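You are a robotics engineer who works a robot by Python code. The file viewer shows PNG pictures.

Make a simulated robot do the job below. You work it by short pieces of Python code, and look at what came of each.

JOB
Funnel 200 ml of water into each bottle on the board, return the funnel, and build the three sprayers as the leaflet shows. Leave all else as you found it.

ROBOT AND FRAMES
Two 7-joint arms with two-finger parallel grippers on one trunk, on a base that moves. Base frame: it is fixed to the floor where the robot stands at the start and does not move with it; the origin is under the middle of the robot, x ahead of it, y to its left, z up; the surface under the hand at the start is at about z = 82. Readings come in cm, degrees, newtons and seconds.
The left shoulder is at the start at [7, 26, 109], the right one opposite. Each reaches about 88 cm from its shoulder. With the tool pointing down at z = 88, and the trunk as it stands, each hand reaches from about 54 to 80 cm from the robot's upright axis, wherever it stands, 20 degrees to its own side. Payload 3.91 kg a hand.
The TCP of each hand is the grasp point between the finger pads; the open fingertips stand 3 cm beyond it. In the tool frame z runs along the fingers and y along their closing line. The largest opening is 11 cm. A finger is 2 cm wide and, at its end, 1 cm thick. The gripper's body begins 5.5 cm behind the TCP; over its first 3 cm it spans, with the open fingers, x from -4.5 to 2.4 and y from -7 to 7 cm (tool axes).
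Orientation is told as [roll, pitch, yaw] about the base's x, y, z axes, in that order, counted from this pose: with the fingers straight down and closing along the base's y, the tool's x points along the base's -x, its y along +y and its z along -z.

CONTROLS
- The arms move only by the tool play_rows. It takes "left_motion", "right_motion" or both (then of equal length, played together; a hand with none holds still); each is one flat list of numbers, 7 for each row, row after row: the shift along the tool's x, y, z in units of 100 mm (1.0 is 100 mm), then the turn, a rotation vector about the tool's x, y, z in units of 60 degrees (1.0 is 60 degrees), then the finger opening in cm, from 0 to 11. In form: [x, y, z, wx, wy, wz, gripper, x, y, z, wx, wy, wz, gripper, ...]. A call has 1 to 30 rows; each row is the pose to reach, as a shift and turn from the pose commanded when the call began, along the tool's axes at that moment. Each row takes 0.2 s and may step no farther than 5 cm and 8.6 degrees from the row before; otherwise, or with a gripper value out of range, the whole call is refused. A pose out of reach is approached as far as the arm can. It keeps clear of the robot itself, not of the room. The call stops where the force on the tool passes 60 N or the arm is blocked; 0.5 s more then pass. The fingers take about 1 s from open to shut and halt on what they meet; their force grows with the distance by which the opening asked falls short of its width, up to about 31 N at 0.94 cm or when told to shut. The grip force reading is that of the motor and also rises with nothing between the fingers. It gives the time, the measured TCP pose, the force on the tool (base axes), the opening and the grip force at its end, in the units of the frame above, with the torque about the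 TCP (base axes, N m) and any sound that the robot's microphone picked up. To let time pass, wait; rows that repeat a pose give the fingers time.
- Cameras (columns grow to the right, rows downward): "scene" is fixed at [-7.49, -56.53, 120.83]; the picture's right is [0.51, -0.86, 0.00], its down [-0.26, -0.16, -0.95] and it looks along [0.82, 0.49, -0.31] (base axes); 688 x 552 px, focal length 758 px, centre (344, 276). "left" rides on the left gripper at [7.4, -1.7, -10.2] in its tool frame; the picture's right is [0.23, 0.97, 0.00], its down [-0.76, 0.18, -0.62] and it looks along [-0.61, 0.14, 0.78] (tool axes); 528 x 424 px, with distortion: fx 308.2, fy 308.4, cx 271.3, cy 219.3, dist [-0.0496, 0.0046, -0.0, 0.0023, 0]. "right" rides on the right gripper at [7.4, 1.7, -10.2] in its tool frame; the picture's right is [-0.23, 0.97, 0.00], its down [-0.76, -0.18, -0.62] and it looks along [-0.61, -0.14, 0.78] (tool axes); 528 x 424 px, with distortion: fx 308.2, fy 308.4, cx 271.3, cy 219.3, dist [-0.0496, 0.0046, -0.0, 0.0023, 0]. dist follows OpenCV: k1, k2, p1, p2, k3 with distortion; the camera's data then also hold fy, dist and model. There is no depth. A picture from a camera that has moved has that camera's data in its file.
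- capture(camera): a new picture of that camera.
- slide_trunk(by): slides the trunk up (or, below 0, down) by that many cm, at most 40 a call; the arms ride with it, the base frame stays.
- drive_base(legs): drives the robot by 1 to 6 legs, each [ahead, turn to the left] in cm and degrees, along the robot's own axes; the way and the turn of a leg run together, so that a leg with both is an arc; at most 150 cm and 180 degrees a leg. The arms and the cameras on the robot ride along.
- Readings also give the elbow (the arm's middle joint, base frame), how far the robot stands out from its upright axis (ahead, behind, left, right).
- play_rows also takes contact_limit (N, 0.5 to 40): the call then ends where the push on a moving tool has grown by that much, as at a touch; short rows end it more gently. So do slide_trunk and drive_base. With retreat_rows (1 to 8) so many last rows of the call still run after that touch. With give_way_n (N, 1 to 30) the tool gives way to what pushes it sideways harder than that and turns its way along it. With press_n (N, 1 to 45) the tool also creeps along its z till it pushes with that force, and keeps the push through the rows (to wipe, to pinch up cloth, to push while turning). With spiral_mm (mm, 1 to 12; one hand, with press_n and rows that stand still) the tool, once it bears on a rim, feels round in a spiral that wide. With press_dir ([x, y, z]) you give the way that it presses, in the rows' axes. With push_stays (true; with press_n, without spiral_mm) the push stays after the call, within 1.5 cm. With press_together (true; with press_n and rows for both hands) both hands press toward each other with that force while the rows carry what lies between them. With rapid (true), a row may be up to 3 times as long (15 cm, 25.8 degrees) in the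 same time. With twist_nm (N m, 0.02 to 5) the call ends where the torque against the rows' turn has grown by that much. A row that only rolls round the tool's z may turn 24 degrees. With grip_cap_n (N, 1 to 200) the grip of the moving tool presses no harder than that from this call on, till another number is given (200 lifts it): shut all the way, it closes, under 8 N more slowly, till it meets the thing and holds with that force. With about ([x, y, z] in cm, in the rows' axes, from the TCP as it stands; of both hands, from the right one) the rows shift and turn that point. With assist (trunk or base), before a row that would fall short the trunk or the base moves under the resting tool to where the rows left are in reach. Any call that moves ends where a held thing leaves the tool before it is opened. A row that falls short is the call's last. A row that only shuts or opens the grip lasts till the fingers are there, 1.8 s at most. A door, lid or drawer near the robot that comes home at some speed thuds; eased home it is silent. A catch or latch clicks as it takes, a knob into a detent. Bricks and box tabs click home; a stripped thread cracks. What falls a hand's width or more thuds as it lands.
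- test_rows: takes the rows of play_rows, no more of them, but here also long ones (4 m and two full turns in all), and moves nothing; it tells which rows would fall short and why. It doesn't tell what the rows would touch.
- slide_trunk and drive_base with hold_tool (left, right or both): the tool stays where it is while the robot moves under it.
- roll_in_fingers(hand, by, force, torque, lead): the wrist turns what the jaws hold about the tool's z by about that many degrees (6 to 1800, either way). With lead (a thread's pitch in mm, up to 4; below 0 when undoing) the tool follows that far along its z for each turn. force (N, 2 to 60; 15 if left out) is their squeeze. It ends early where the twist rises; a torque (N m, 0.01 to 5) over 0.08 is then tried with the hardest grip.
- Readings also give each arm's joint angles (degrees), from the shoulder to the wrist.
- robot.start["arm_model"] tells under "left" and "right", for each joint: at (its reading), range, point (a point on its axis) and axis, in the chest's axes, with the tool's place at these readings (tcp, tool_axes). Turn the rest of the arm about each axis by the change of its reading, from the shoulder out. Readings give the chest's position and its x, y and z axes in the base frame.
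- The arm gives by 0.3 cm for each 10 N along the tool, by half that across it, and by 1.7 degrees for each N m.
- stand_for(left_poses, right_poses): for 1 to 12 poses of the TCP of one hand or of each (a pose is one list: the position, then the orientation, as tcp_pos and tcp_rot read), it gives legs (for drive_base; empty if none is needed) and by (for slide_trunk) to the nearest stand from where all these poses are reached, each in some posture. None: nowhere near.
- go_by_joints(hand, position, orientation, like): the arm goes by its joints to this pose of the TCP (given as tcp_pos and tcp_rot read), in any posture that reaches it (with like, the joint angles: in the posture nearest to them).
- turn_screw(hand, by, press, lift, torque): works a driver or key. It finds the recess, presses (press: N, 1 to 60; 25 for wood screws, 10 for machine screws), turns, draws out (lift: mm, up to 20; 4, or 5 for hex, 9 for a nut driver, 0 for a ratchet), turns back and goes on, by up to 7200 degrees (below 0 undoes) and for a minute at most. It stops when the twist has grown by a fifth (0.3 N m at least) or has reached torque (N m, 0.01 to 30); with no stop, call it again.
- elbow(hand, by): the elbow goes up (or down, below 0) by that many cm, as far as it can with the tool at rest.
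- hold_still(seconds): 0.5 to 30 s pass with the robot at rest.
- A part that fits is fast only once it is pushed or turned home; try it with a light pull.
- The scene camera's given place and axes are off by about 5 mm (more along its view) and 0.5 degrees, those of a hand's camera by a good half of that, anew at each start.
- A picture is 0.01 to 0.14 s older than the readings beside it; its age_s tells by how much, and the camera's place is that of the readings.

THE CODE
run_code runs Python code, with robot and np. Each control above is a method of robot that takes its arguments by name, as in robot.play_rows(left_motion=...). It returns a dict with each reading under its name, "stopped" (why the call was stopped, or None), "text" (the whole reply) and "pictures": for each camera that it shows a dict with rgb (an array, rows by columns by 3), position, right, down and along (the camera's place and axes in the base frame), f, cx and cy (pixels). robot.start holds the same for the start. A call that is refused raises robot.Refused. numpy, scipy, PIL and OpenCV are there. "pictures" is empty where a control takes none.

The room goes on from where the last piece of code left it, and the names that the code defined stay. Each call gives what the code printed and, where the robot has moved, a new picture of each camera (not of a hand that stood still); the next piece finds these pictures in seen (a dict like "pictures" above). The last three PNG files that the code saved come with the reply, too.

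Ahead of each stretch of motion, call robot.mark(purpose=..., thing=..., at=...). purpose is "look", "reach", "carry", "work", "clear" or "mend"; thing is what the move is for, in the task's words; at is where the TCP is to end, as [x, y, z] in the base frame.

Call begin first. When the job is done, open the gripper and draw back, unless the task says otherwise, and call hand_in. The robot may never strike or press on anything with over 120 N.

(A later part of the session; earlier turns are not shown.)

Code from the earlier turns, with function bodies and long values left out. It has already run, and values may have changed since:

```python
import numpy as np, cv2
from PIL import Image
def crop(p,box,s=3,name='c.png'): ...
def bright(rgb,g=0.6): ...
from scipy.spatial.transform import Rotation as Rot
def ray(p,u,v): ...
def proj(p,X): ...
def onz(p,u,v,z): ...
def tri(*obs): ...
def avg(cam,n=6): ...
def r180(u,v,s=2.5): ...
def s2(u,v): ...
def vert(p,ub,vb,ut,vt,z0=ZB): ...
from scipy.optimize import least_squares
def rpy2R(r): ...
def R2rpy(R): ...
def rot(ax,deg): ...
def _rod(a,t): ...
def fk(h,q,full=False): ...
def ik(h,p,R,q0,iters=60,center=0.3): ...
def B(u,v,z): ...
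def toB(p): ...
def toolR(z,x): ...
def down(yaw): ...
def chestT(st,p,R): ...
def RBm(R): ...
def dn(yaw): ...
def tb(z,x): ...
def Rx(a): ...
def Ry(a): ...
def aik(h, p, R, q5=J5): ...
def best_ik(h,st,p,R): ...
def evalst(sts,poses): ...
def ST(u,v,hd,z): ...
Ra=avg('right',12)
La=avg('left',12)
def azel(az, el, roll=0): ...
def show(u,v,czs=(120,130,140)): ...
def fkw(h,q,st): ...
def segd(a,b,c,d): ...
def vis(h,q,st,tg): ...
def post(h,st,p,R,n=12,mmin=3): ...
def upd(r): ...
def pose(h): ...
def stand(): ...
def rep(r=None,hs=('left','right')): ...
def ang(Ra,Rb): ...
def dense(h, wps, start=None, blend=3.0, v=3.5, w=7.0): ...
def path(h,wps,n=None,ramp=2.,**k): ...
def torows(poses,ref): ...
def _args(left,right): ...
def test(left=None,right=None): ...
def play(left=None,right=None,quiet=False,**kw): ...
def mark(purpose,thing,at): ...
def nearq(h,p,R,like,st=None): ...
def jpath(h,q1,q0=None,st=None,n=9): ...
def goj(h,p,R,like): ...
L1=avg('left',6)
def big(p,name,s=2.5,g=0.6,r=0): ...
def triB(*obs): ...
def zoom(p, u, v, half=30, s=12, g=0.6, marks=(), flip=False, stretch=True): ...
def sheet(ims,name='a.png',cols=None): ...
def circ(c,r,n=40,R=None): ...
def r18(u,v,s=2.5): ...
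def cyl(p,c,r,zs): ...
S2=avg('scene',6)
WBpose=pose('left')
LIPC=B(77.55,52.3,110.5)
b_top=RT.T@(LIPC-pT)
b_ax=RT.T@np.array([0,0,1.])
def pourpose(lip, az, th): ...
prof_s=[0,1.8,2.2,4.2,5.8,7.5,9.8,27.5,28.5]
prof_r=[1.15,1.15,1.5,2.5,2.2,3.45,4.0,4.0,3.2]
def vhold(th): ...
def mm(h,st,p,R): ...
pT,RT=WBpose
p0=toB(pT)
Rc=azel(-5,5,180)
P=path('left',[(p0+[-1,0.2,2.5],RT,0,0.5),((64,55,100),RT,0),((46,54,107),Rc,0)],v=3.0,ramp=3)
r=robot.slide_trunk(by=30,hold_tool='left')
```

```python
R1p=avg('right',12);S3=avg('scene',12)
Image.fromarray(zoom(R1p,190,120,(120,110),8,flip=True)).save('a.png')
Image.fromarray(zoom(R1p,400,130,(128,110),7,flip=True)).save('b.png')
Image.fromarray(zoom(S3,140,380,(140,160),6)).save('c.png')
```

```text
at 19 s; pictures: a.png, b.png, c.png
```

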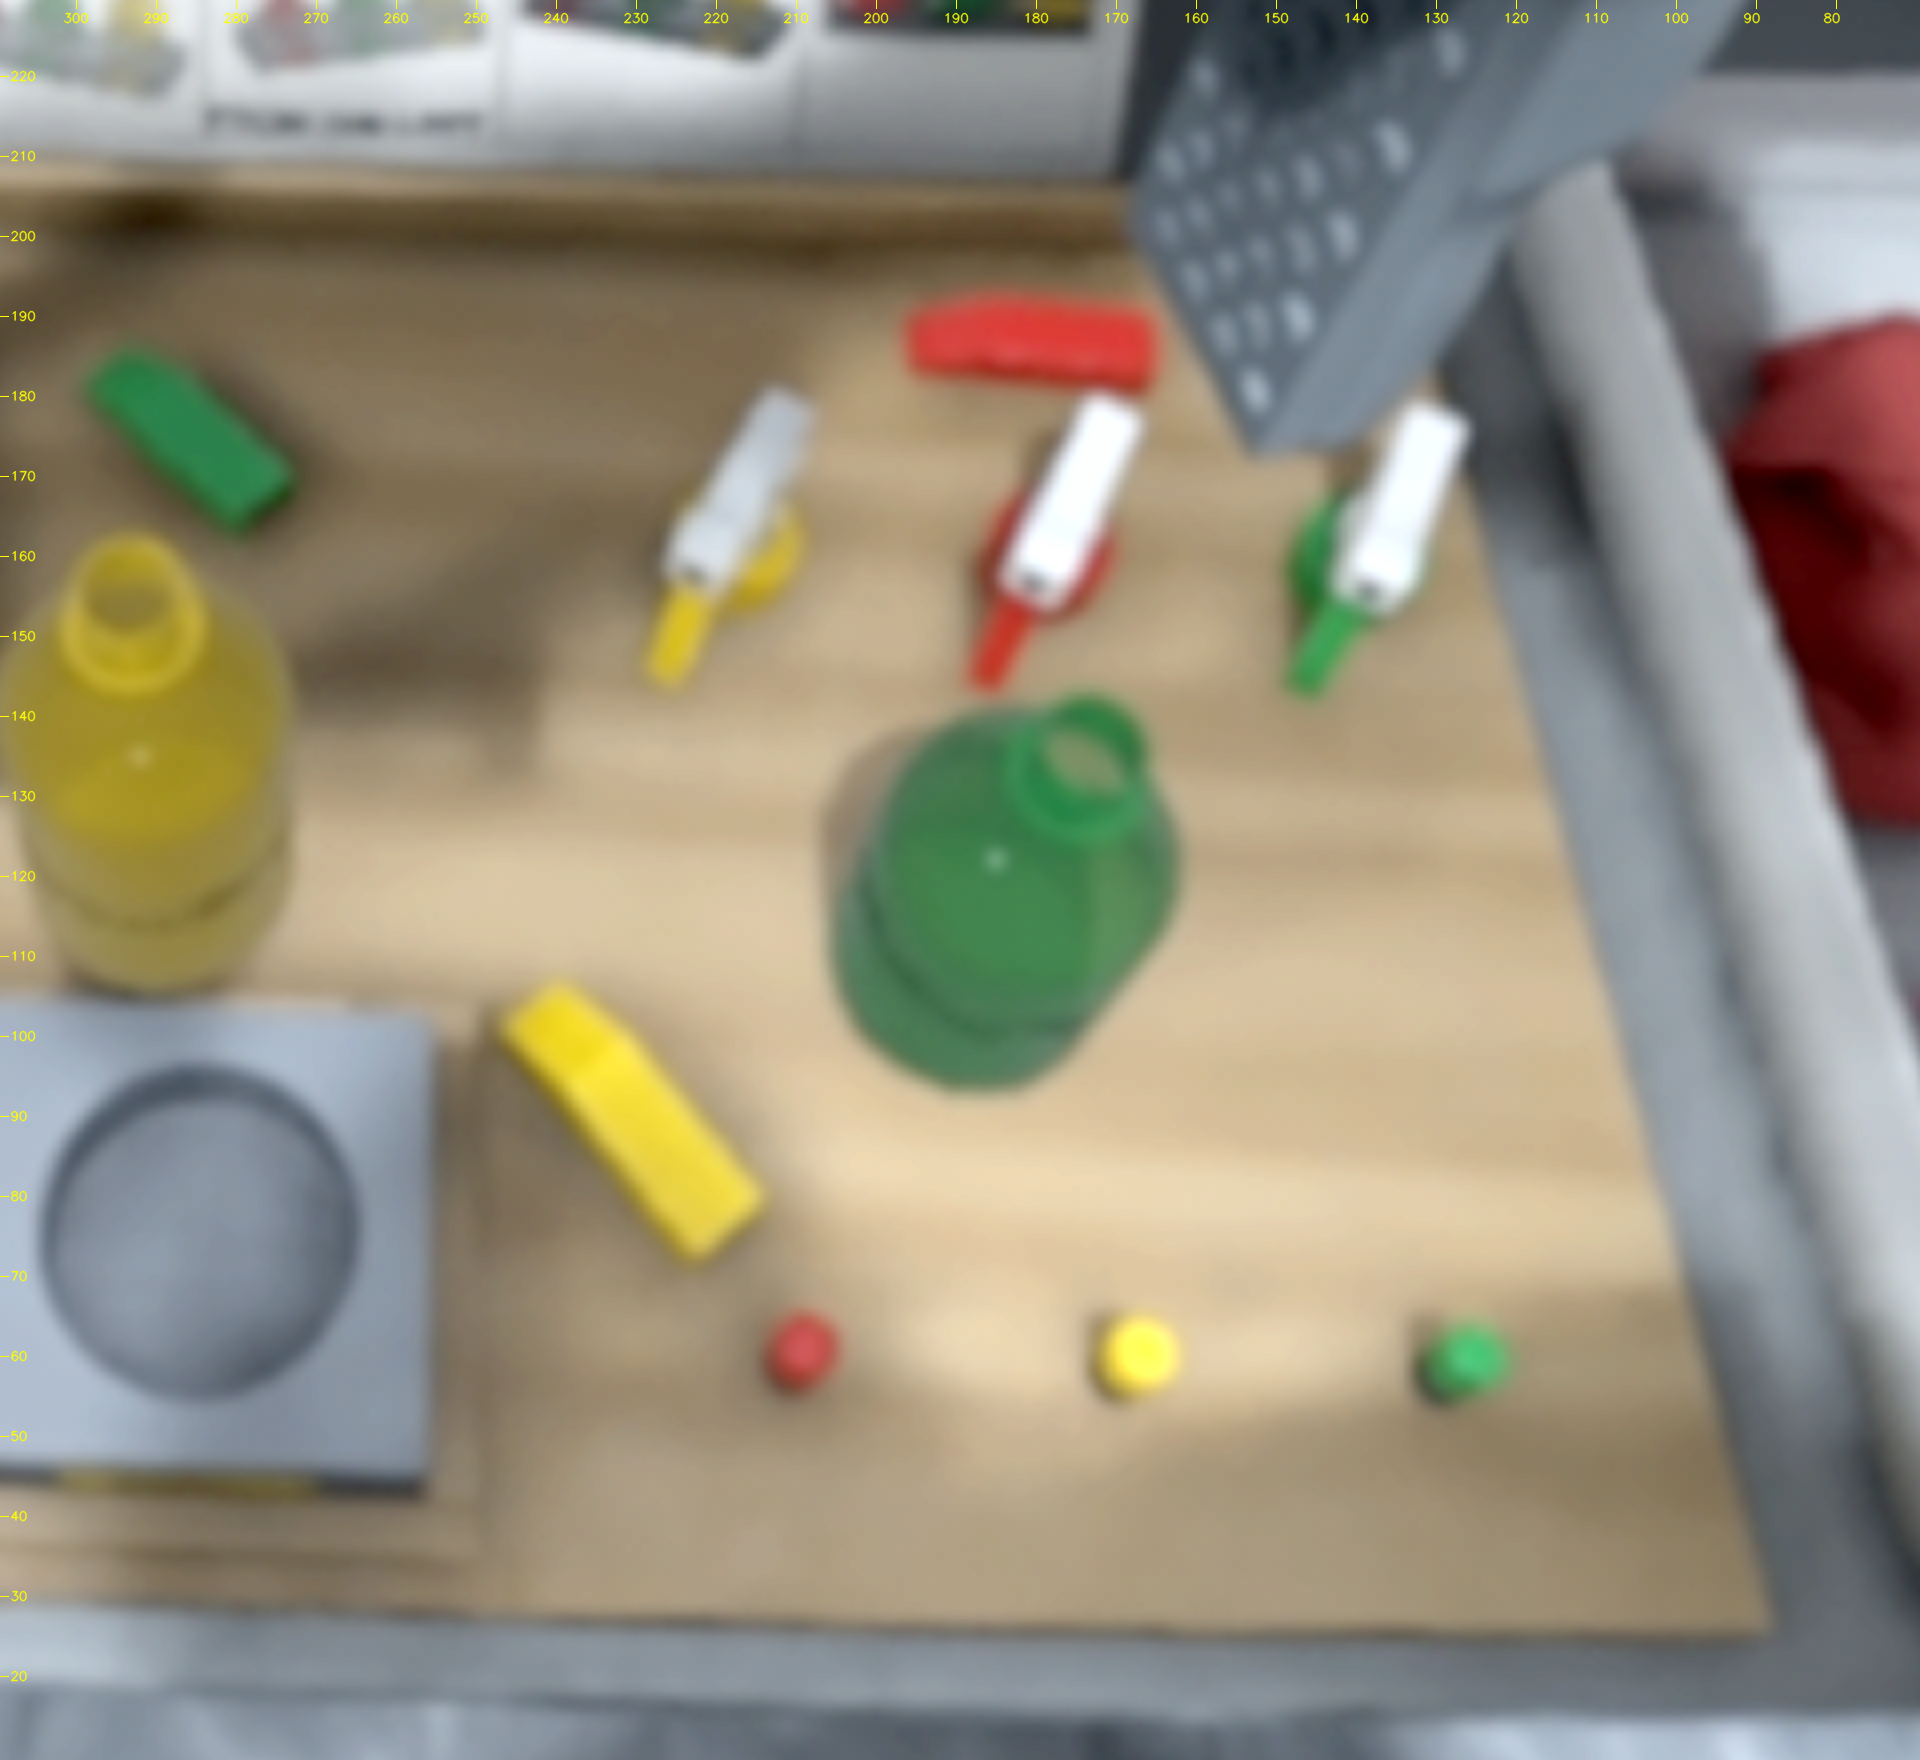

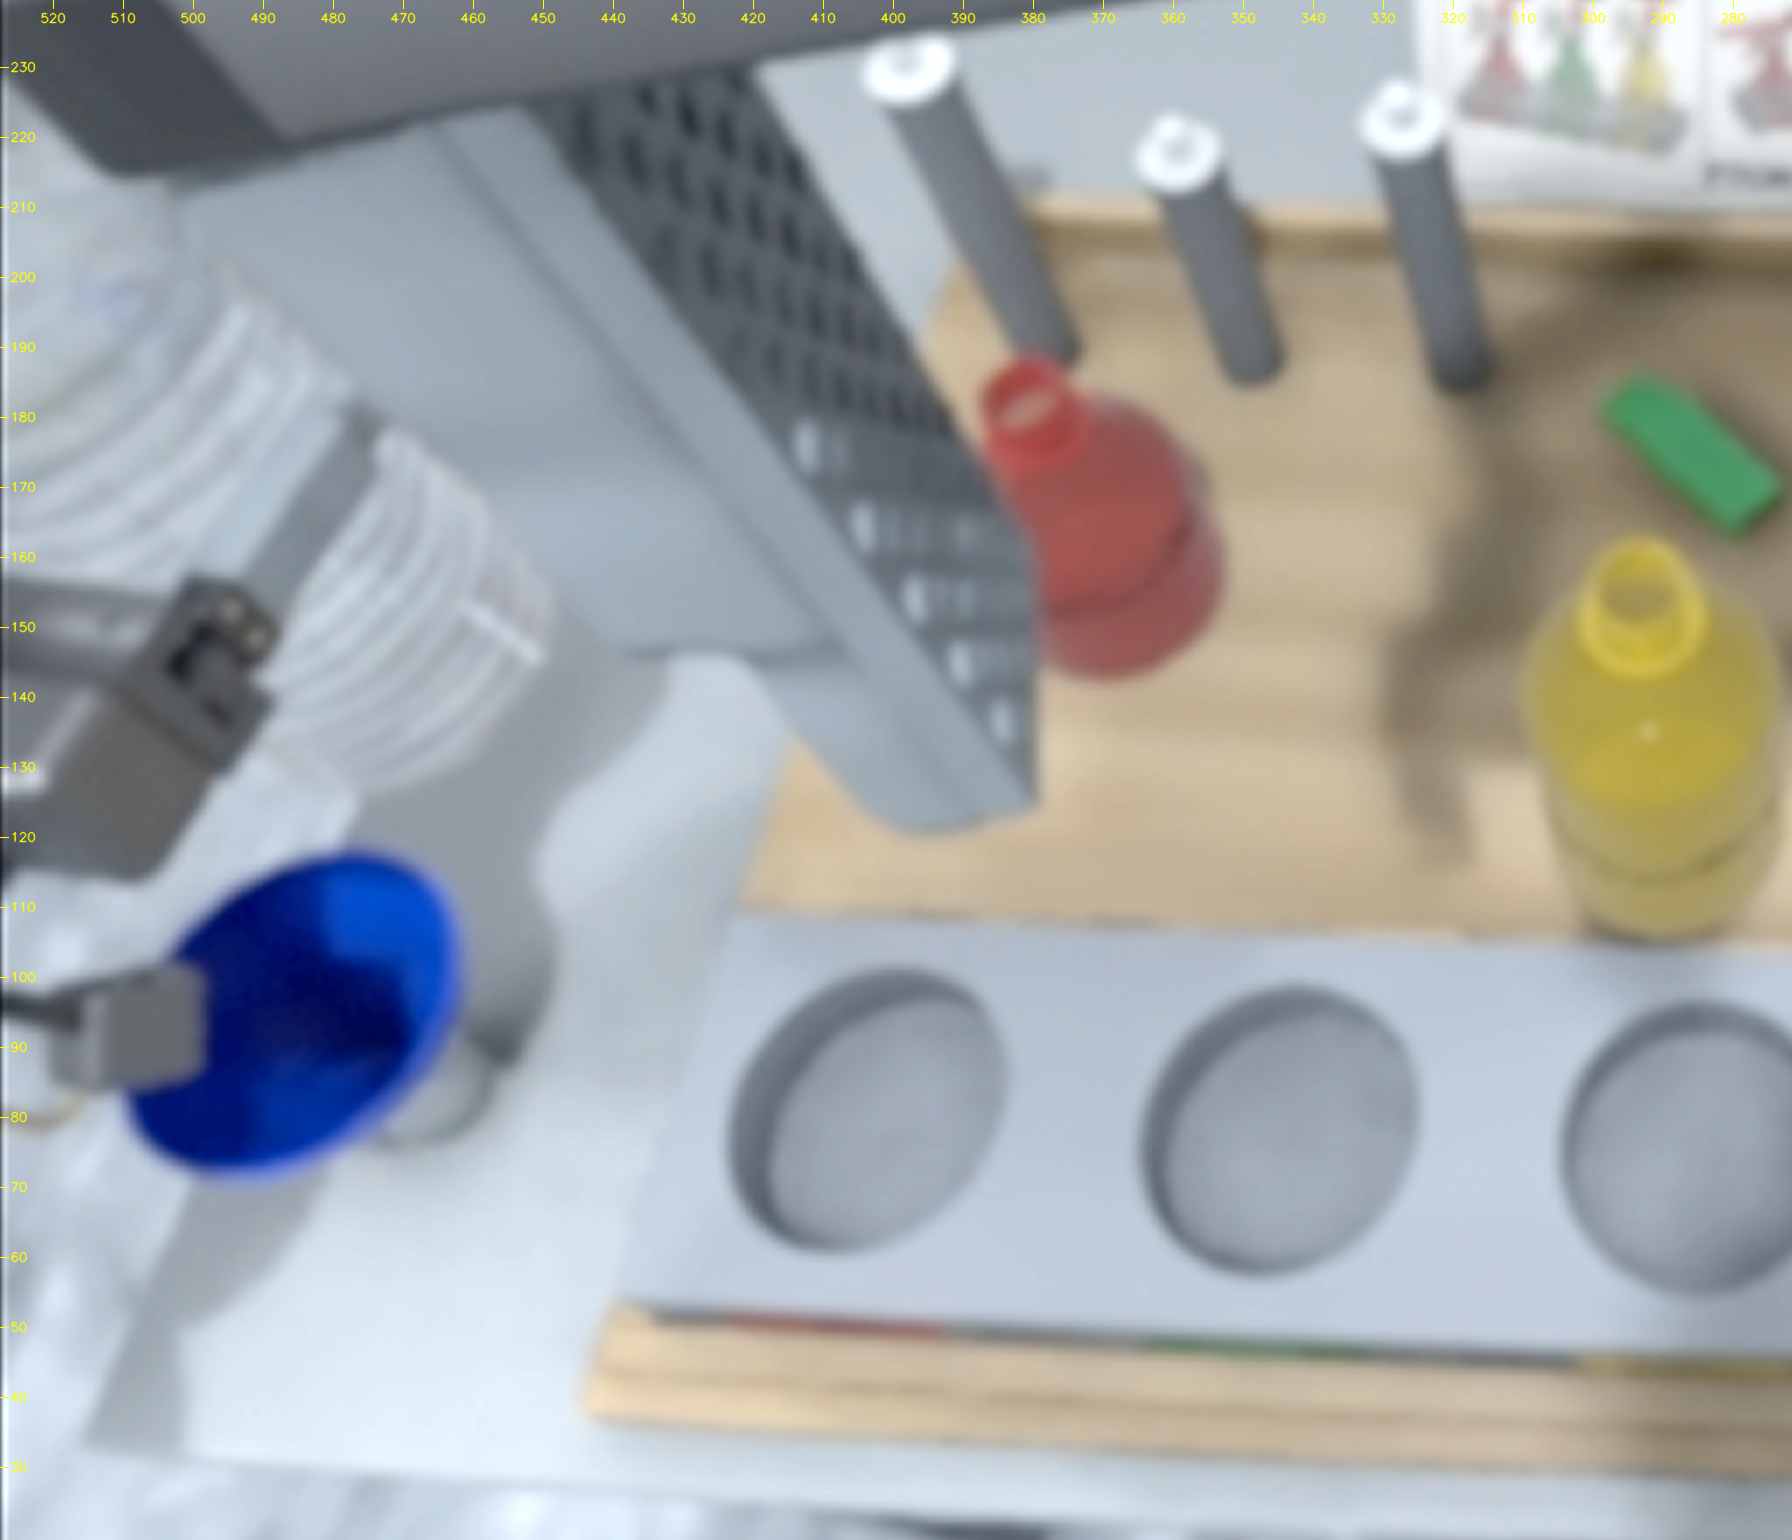

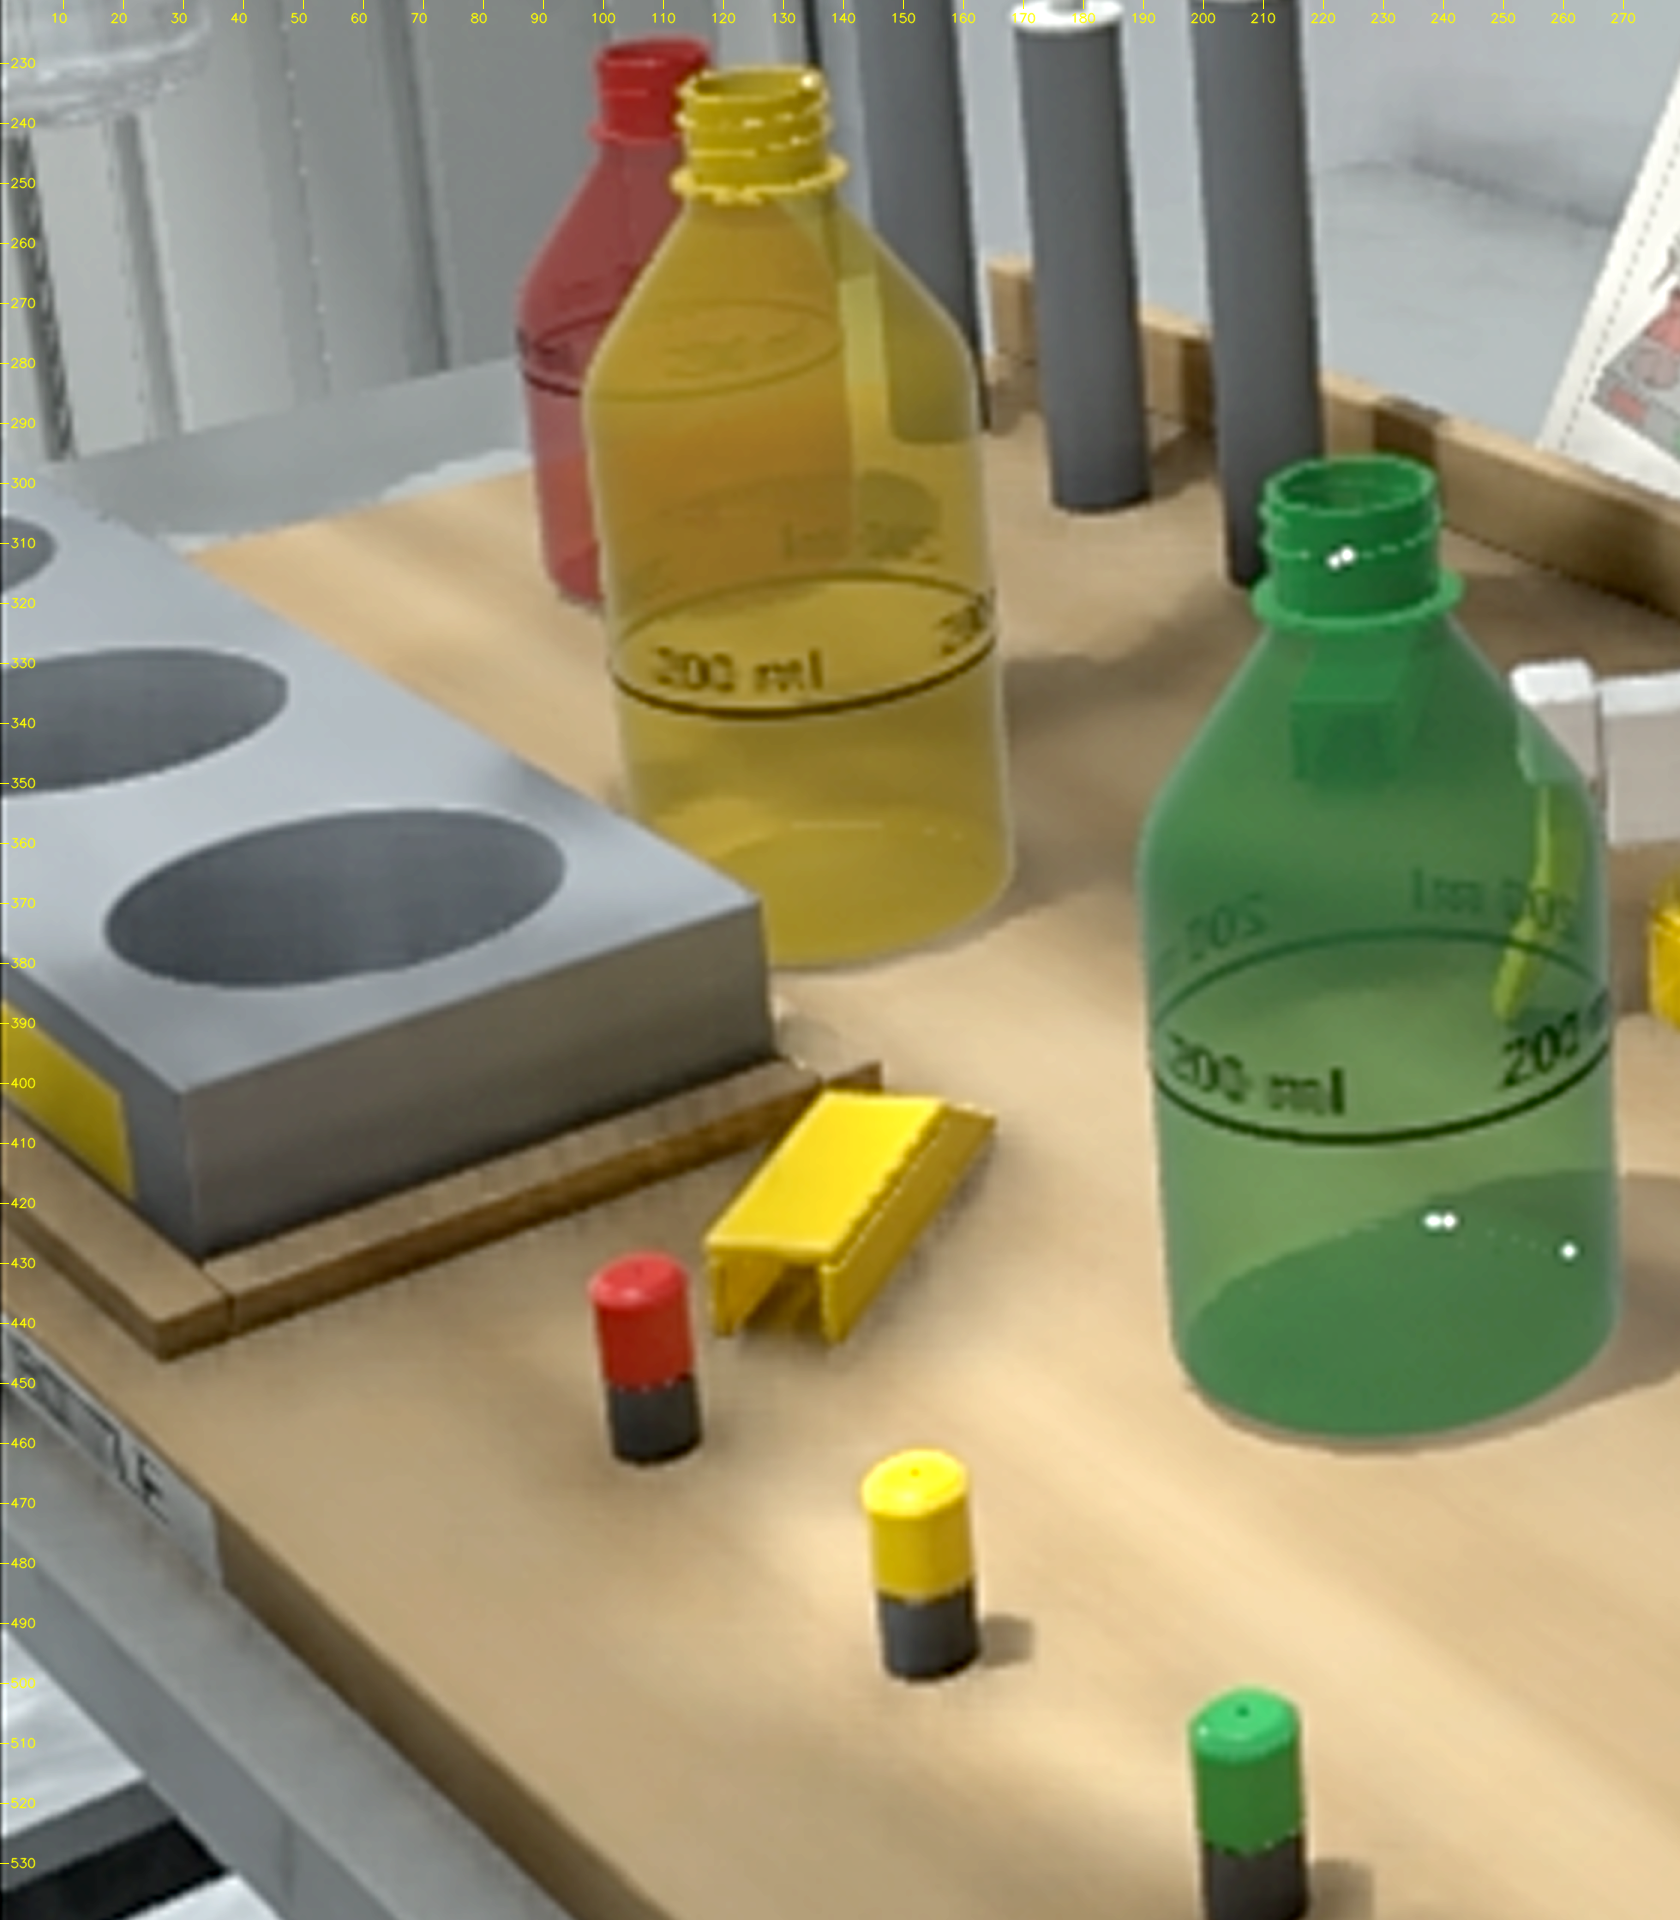

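```python
Image.fromarray(zoom(Ra,180,165,(175,100),5,flip=True)).save('a.png')
Image.fromarray(zoom(La,140,170,(140,105),5,flip=True)).save('b.png')
Image.fromarray(zoom(S3,350,390,(110,75),7)).save('c.png')
```

```text
at 19 s; pictures: a.png, b.png, c.png
```

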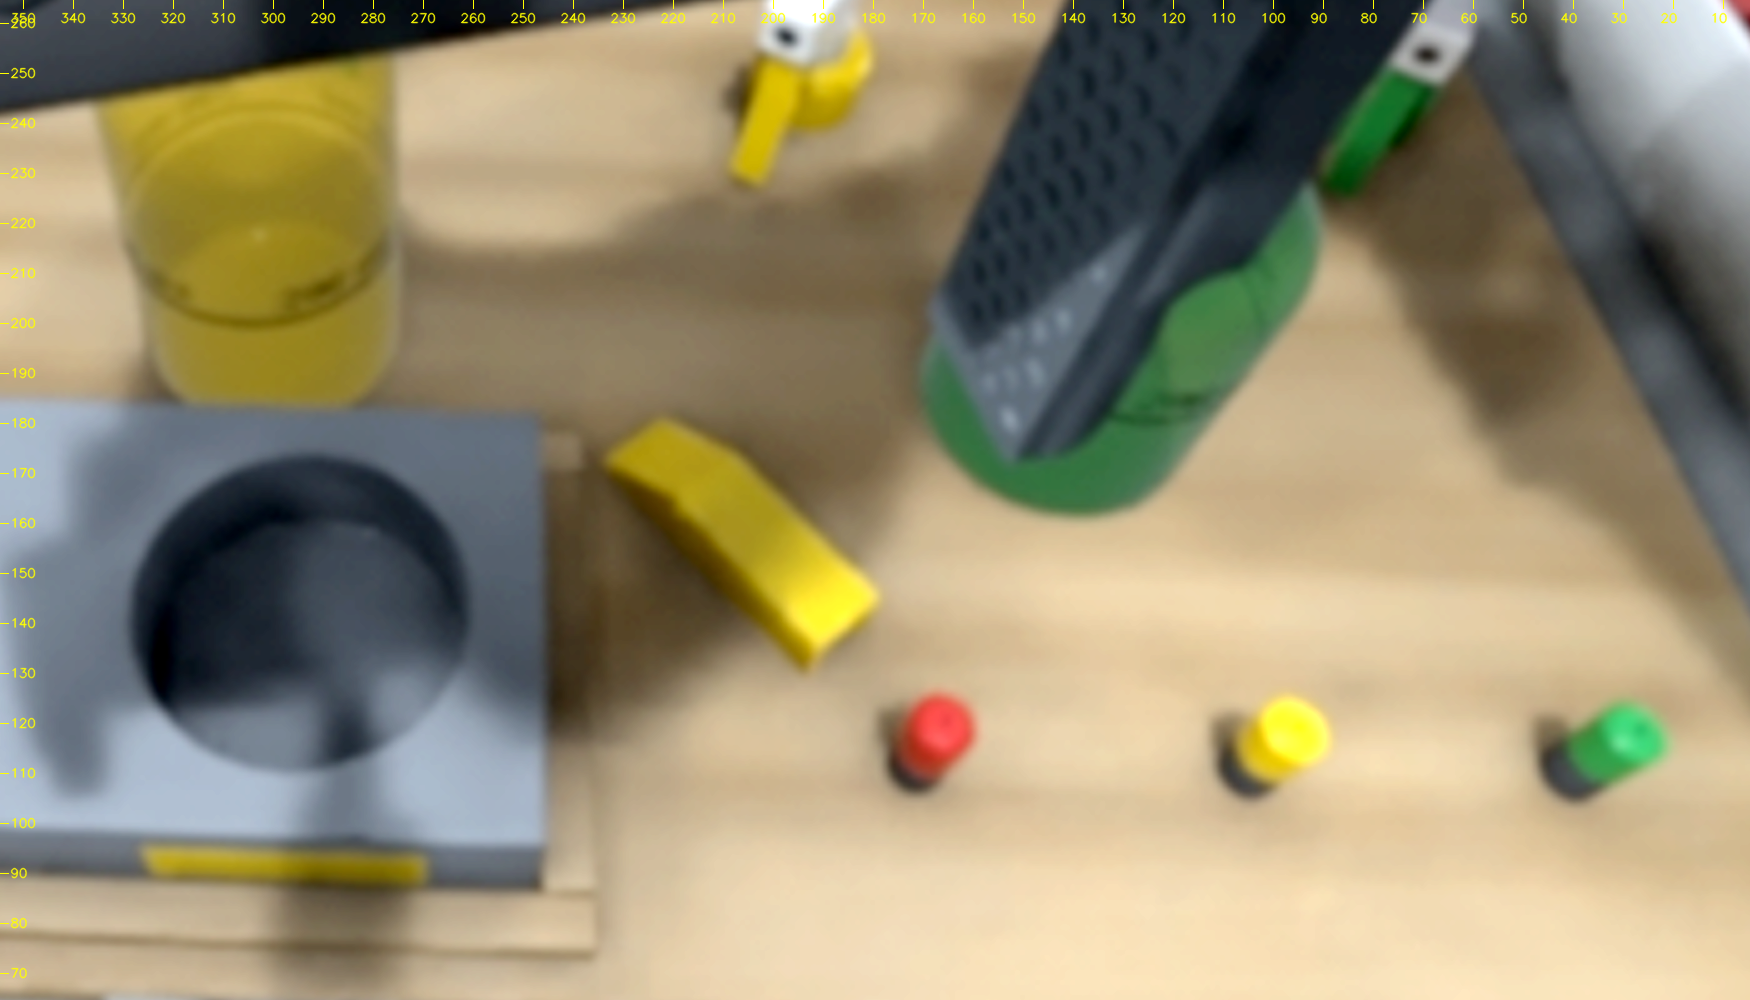

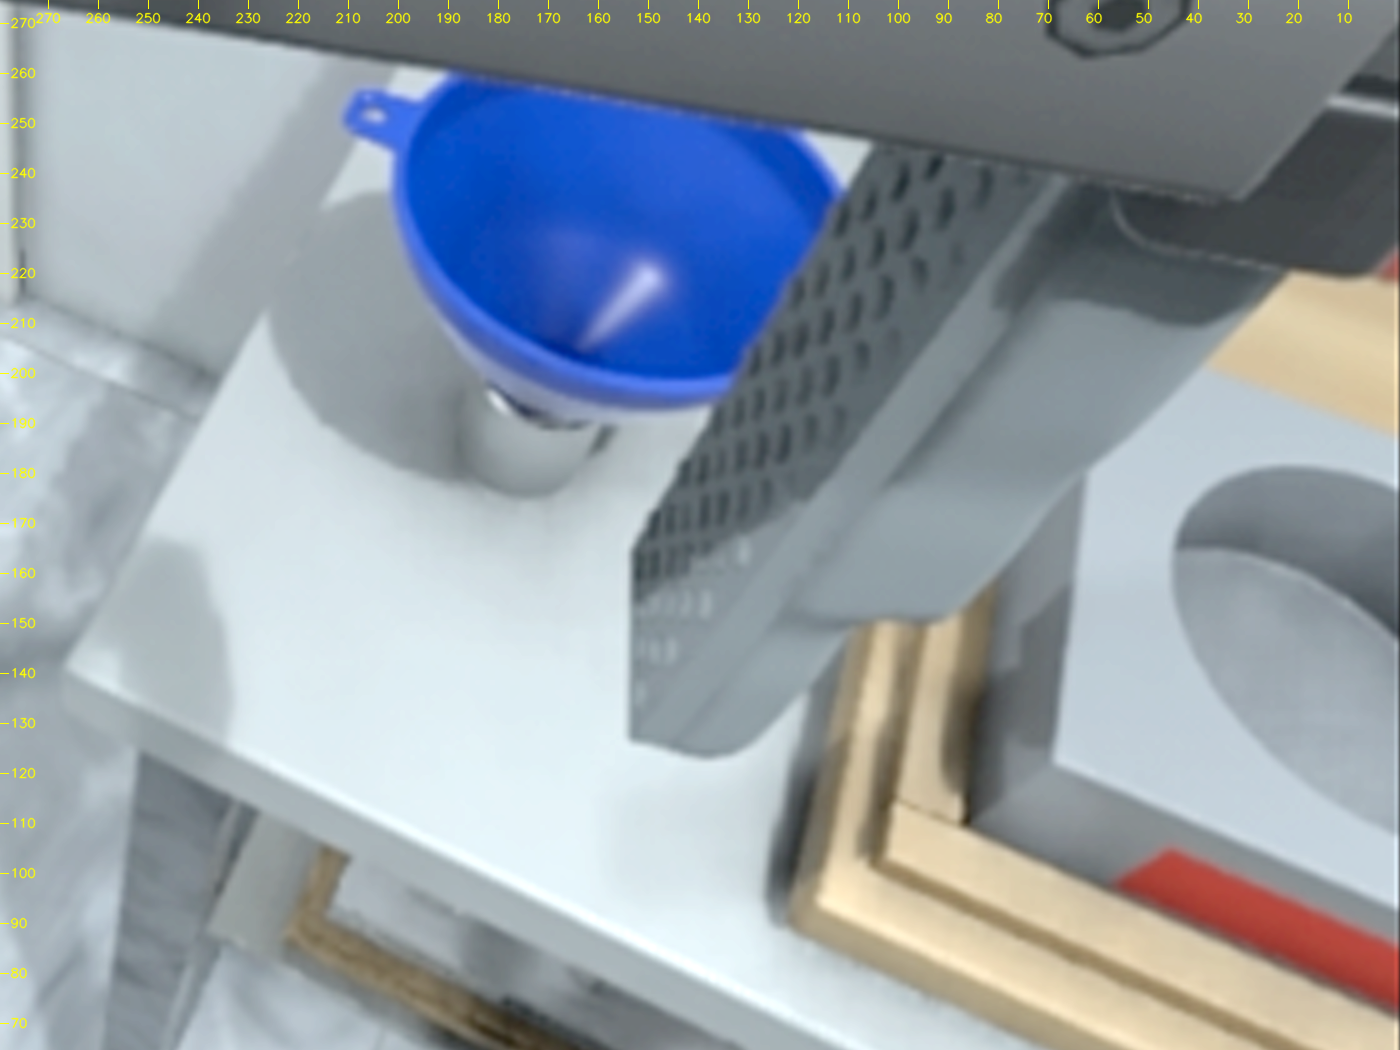

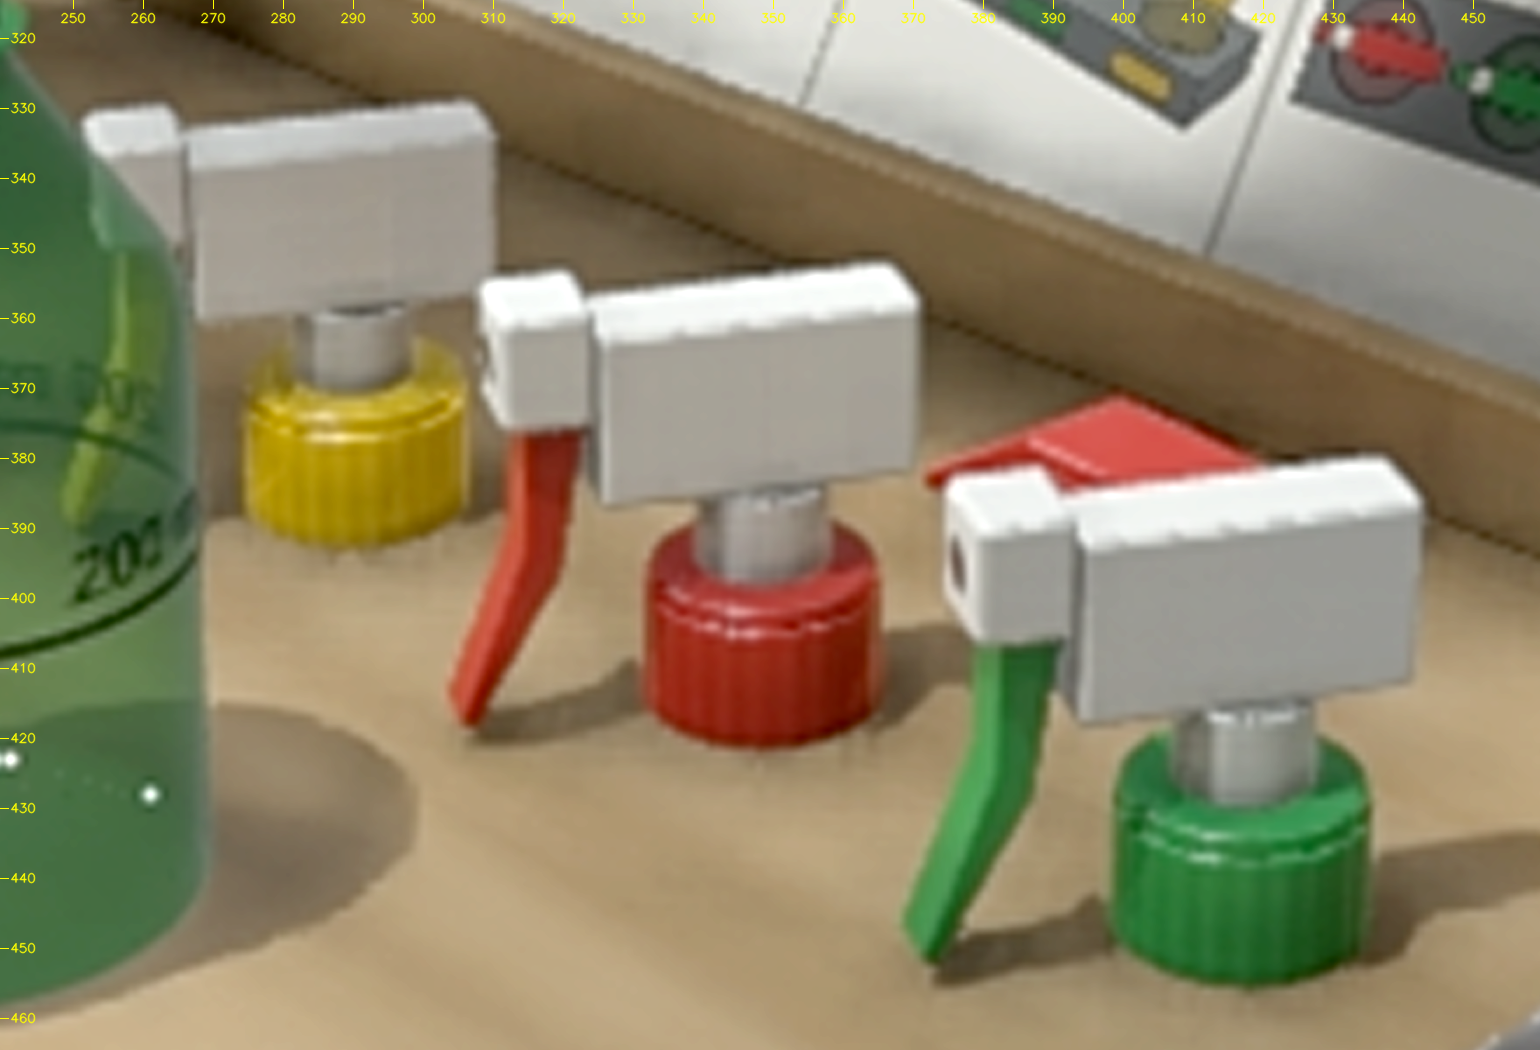

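```python
def zp(u,v,half,s,flip=False,off=(0,0)):
    hw,hh=(half,half) if np.isscalar(half) else half
    u0,v0=int(round(u-hw)),int(round(v-hh))
    def f(X,Y):
        X-=off[0];Y-=off[1]
        if flip: X=2*hw*s-1-X;Y=2*hh*s-1-Y
        return (u0+(X+.5)/s-.5,v0+(Y+.5)/s-.5)
    return f
PICS={'S':('scene',S3),'R0':('right',Ra),'R1':('right',R1p),'L0':('left',La),'L1':('left',L1)}
OBS=[]
def ob(pic,f,sig=0.5,**pts):
    for n,xy in pts.items(): OBS.append((pic,n,np.array(f(*xy) if f else xy,float),sig))
ob('R1',zp(190,120,(120,110),8,True),nozR=(803,1351),nozY=(1143,1353),nozG=(1471,1359),rkBR=(432,1018),rkFR=(428,1471),holeY=(200,1233),neckG=(1089,748),neckY=(130,592),hhY=(693,574),hhR=(1035,582),hhG=(1370,590))
ob('R1',zp(400,130,(128,110),7,True),disc1=(909,68),disc2=(1177,155),disc3=(1402,122),neckR=(1026,400),holeG=(1280,1131),holeR=(868,1109))
ob('R1',zp(400,130,(128,110),7,True),1.0,tabC=(85,1445),rkBL=(740,915),rkFL=(618,1303))
ob('S',zp(140,380,(140,160),6),nozR=(640,1272),nozY=(915,1472),nozG=(1242,1712),rkBR=(759,899),rkFR=(185,1093),holeY=(335,896),neckG=(1350,485),neckY=(750,85),neckR=(652,53))
ob('S',zp(150,230,(75,70),6),disc1=(437,163),disc2=(617,374),disc3=(793,339),nub1=(433,107),nub2=(611,315),nub3=(789,279))
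ob('S',zp(350,390,(110,75),7),hhG=(957,563),hhR=(487,358))
ob('S',None,0.7,leaf=(321.5,123.5))
ob('L1',zp(140,70,(75,70),6,True,(904,0)),disc1=(1110,110),disc2=(1326,308),disc3=(1552,218),nub1=(1121,42),nub2=(1335,240),nub3=(1558,157),neckR=(1656,508))
ob('L1',r18,1.0,leaf=(793,571),wbtop=(607,477))
ob('S',None,0.7,wbtop=(187.2,99.3))
ob('R0',zp(180,165,(175,100),5,True),nozR=(943,721),nozY=(1295,726),nozG=(1637,730),rkBR=(539,416),rkFR=(545,847),hhY=(786,36),hhG=(1427,54))
ob('R0',zp(180,165,(175,100),5,True),1.0,holeY=(300,609))
ob('L0',zp(140,170,(140,105),5,True),0.7,tabC=(66,664),rkFL=(1053,761))
TOOLOBS=[]   # (picture, tool pose, point in tool frame, pixel, sigma): known points of a hand
CAL={c:np.zeros(6) for c in ('scene','left','right')}
def cor(p,cam,d=None,e=None):
    d=CAL[cam] if d is None else d
    if e is not None: d=d+e
    A=np.stack([p['right'],p['down'],p['along']],1);U,_,Vt=np.linalg.svd(A);A=U@Vt
    A2=A@Rot.from_rotvec(np.radians(d[3:])).as_matrix();q=dict(p)
    q['position']=np.array(p['position'])+A@d[:3];q['right'],q['down'],q['along']=A2.T;return q
PT={};EXTRA=[]
def bundle(verbose=True):
    names=sorted({o[1] for o in OBS});names=[n for n in names if sum(o[1]==n for o in OBS)>1]
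    pics=list(PICS);cams=list(CAL)
    X0=[tri(*[(cor(PICS[o[0]][1],PICS[o[0]][0]),*o[2]) for o in OBS if o[1]==n])[0] for n in names]
    x0=np.r_[np.concatenate([CAL[c] for c in cams]),np.zeros(6*len(pics)),np.ravel(X0)]
    pri={'scene':np.array([.4,.4,.9,.35,.35,.35]),'left':np.array([.22,.22,.3,.22,.22,.22]),'right':np.array([.22,.22,.3,.22,.22,.22])}
    ob_=[o for o in OBS if o[1] in names];idx={k:[i for i,o in enumerate(ob_) if o[0]==k] for k in pics}
    def res(x,split=False):
        C={c:x[6*i:6*i+6] for i,c in enumerate(cams)};E={k:x[18+6*i:24+6*i] for i,k in enumerate(pics)};X=dict(zip(names,x[18+6*len(pics):].reshape(-1,3)))
        r=np.zeros((len(ob_),2));Pc={k:cor(PICS[k][1],PICS[k][0],C[PICS[k][0]],E[k]) for k in pics}
        for k in pics:
            if idx[k]: r[idx[k]]=np.atleast_2d(proj(Pc[k],[X[ob_[i][1]] for i in idx[k]]))-[ob_[i][2] for i in idx[k]]
        rt=[(proj(cor(p,cam,C[cam]),W)-uv,sg) for cam,p,W,uv,sg in TOOLOBS]
        if split: return C,E,X,r,rt
        return np.concatenate([(r/np.array([o[3] for o in ob_])[:,None]).ravel()]+[a/s for a,s in rt]+[C[c]/pri[c] for c in cams]+[E[k]/(np.array([.04,.04,.04,.07,.07,.07]) if PICS[k][0]!='scene' else 1e-3) for k in pics]+[np.atleast_1d(f(X)) for f in EXTRA])
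    s=least_squares(res,x0,loss='soft_l1',f_scale=2.0);C,E,X,r,rt=res(s.x,True)
    cov=np.sqrt(np.diag(np.linalg.inv(s.jac.T@s.jac)))
    for i,c in enumerate(cams): CAL[c]=C[c].copy();print(c,C[c],'+-',cov[6*i:6*i+6])
    PT.update({n:toB(X[n]) for n in names})
    print('rms px %.2f'%np.sqrt((r**2).mean()),'worst',[(ob_[i][0],ob_[i][1],r[i].round(1).tolist()) for i in np.argsort(-np.abs(r).max(1))[:5]],'tool',[a.round(1).tolist() for a,s_ in rt])
    if verbose: print('; '.join('%s %s'%(n,PT[n]) for n in names))
def same_z(*ns,s=0.05): EXTRA.append(lambda X:np.array([X[n][2]-X[ns[0]][2] for n in ns[1:] if n in X])/s)
same_z('nozR','nozY','nozG');same_z('rkBR','rkFR','rkFL');same_z('hhY','hhR','hhG')
bundle()
z1=zoom(Ra,160,190,25,12,flip=True);z2=zoom(Ra,385,145,28,10,flip=True);z3=zoom(L1,150,145,28,10,flip=True);z4=zoom(L1,385,195,25,12,flip=True)
sheet([z1,z2,z3,z4,zoom(S2,205,203,25,12)],cols=3)
```

```text
scene [-0.32  0.2  -1.35  0.23  0.01  0.41] +- [0.3  0.28 0.43 0.17 0.18 0.19]
left [ 0.06 -0.07 -0.08 -0.03  0.15 -0.05] +- [0.19 0.18 0.21 0.19 0.21 0.19]
right [ 0.01  0.02 -0.12 -0.16  0.21  0.03] +- [0.18 0.16 0.2  0.15 0.17 0.14]
rms px 0.24 worst [('L1', 'wbtop', [0.1, -0.9]), ('R1', 'nozR', [-0.1, 0.9]), ('R1', 'rkFL', [0.7, 0.2]), ('R1', 'nozG', [-0.4, 0.5]), ('R1', 'neckR', [0.3, 0.5])] tool []
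disc1 [62.91 42.44 99.85]; disc2 [62.86 34.9  95.76]; disc3 [62.81 27.34 97.83]; hhG [ 52.29 -14.09  89.44]; hhR [52.28 -4.89 89.46]; hhY [52.33  4.35 89.45]; holeY [35.6  16.85 87.54]; leaf [ 86.67  29.98 108.08]; neckG [43.86 -2.95 98.05]; neckR [53.61 37.51 96.06]; neckY [ 45.98  18.58 100.09]; nozG [ 33.72 -13.53  86.45]; nozR [33.74  2.48 86.47]; nozY [33.74 -5.53 86.48]; nub1 [ 62.93  42.46 101.23]; nub2 [62.88 34.94 97.22]; nub3 [62.87 27.39 99.23]; rkBR [40.86 11.41 87.48]; rkFL [30.59 45.34 87.48]; rkFR [30.6  11.42 87.46]; tabC [26.98 62.76 80.79]; wbtop [ 77.29  52.42 111.2 ]
at 19 s; pictures: a.png
```

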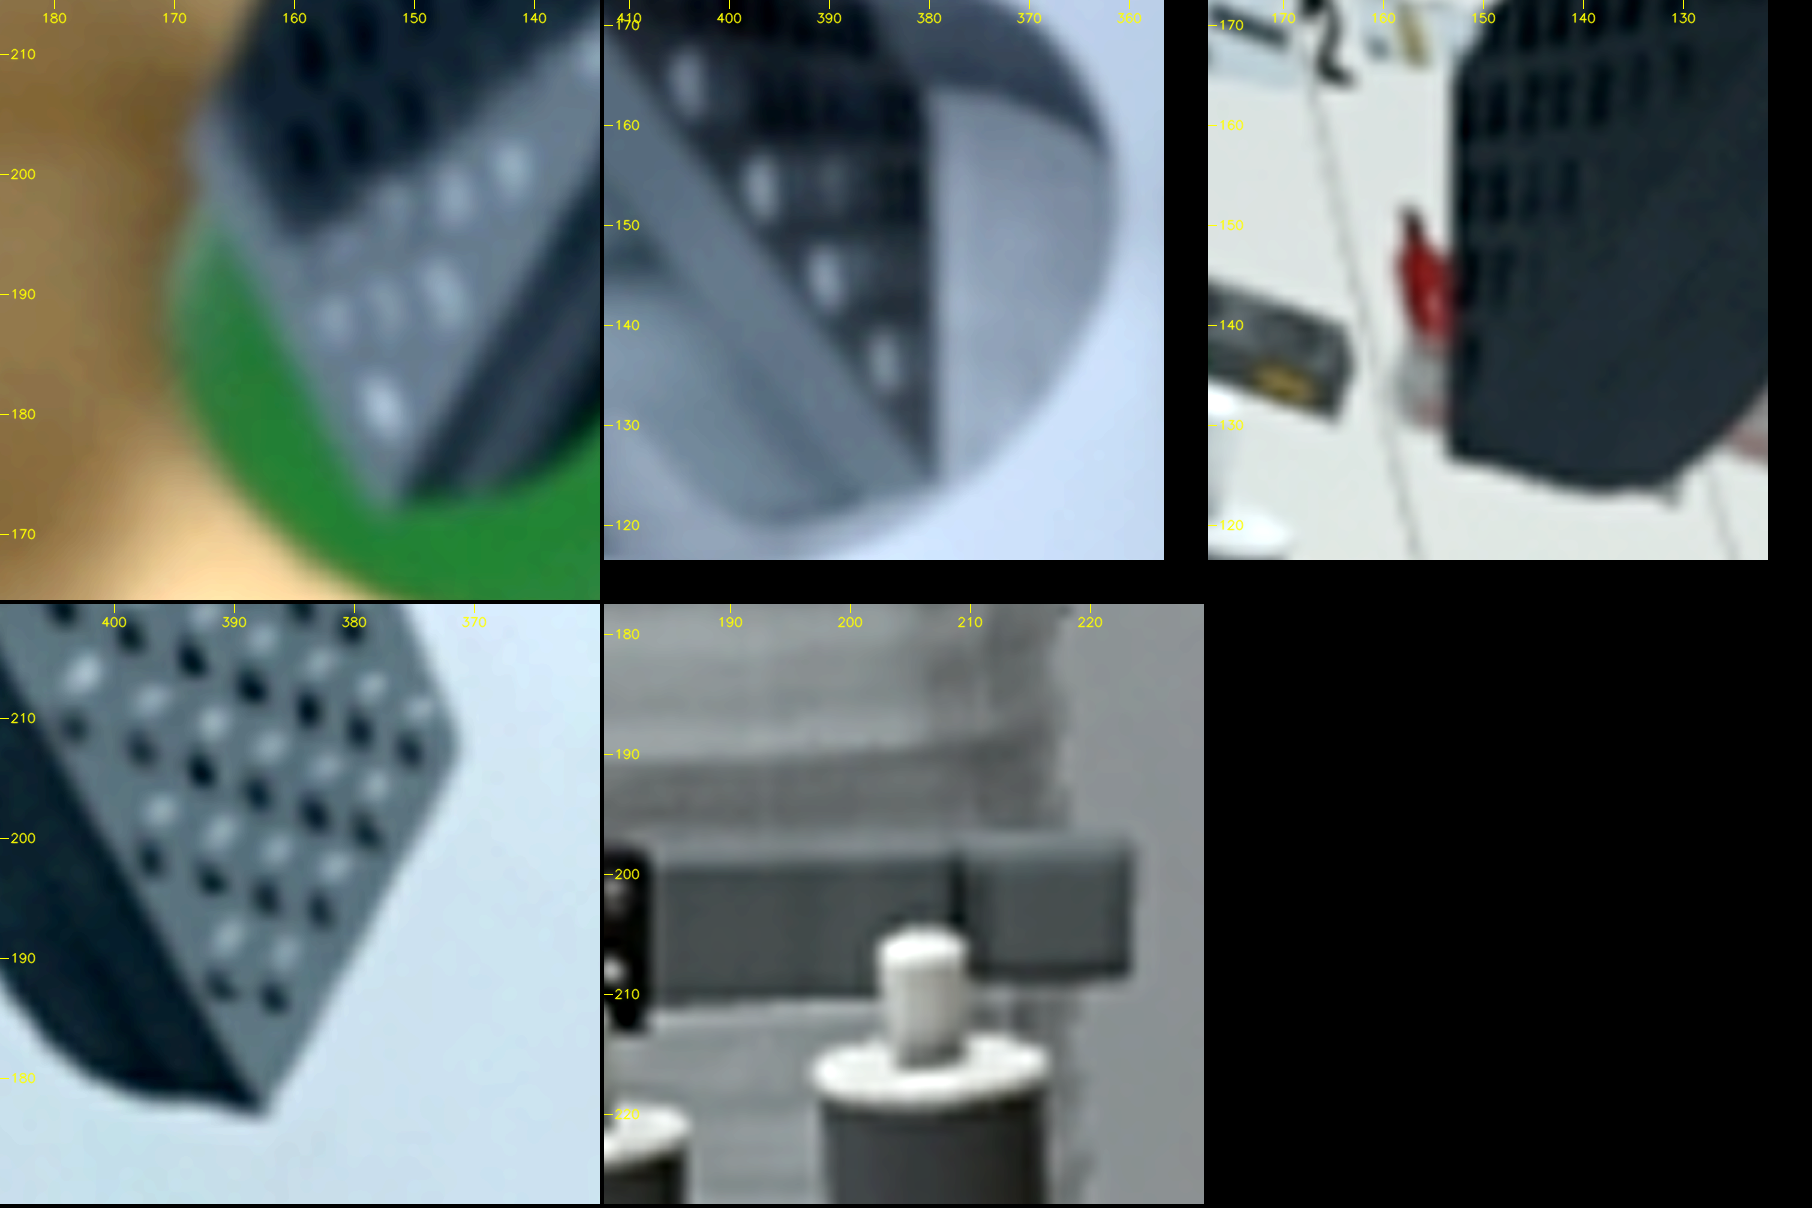

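```python
def toolcam(side):
    s=1 if side=='right' else -1
    p=robot.start['pictures'][side];pt=np.array(robot.start[side+'_tcp_pos']);R=rpy2R(robot.start[side+'_tcp_rot'])
    q=dict(p);q['position']=R.T@(p['position']-pt)
    for k in ('right','down','along'): q[k]=R.T@p[k]
    return q
TC={s:toolcam(s) for s in ('left','right')}
for s in TC: print(s,[TC[s][k].round(3) for k in ('position','right','down','along')])
FT={'right':[((1,-1),(152.4,171.8)),((-1,-1),(168.9,202.6)),((1,1),(378.8,124.2)),((-1,1),(380.0,163))],'left':[((1,-1),(153.2,126.6)),((-1,-1),(152.8,165.3)),((1,1),(387.3,176.7)),((-1,1),(371.2,207.8))]}
for s in FT:
    for (a,b),uv in FT[s]: print(s,a,b,proj(TC[s],[a*1.0,b*5.5,3.0]),uv)
def f(x):
    r=[]
    for i,s in enumerate(('left','right')):
        for (a,b),uv in FT[s]: r+=list((proj(cor(TC[s],s,x[6*i:6*i+6]),[a*x[12],b*x[13],x[14]])-uv)/0.5)
    return np.r_[r,x[:12]/0.25,(x[12:]-[1,5.5,3])/[.15,.1,.2]]
s=least_squares(f,np.r_[np.zeros(12),1,5.5,3]);print(s.x,s.fun[:16])
```

```text
left [array([  7.27,  -1.74, -10.17]), array([0.23, 0.97, 0.  ]), array([-0.76,  0.18, -0.62]), array([-0.61,  0.14,  0.78])]
right [array([  7.35,   1.77, -10.01]), array([-0.23,  0.97,  0.  ]), array([-0.76, -0.18, -0.62]), array([-0.61, -0.14,  0.78])]
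right 1 -1 [157.36 178.94] (152.4, 171.8)
right -1 -1 [174.04 210.53] (168.9, 202.6)
right 1 1 [386.61 130.3 ] (378.8, 124.2)
right -1 1 [386.79 169.15] (380.0, 163)
left 1 -1 [156.98 126.73] (153.2, 126.6)
left -1 -1 [156.48 165.51] (152.8, 165.3)
left 1 1 [384.71 176.17] (387.3, 176.7)
left -1 1 [367.84 207.85] (371.2, 207.8)
[ 0.01 -0.08  0.34 -0.01 -0.04  0.18  0.3   0.33 -0.2  -0.09  0.07 -0.33  0.98  5.54  3.03] [-0.13 -0.24  0.52 -0.01  0.6  -0.35 -1.06  0.65  0.23  0.34 -0.33  0.64  0.72  0.48 -0.58 -1.29]
at 19 s; pictures: none, as the robot has not moved
```

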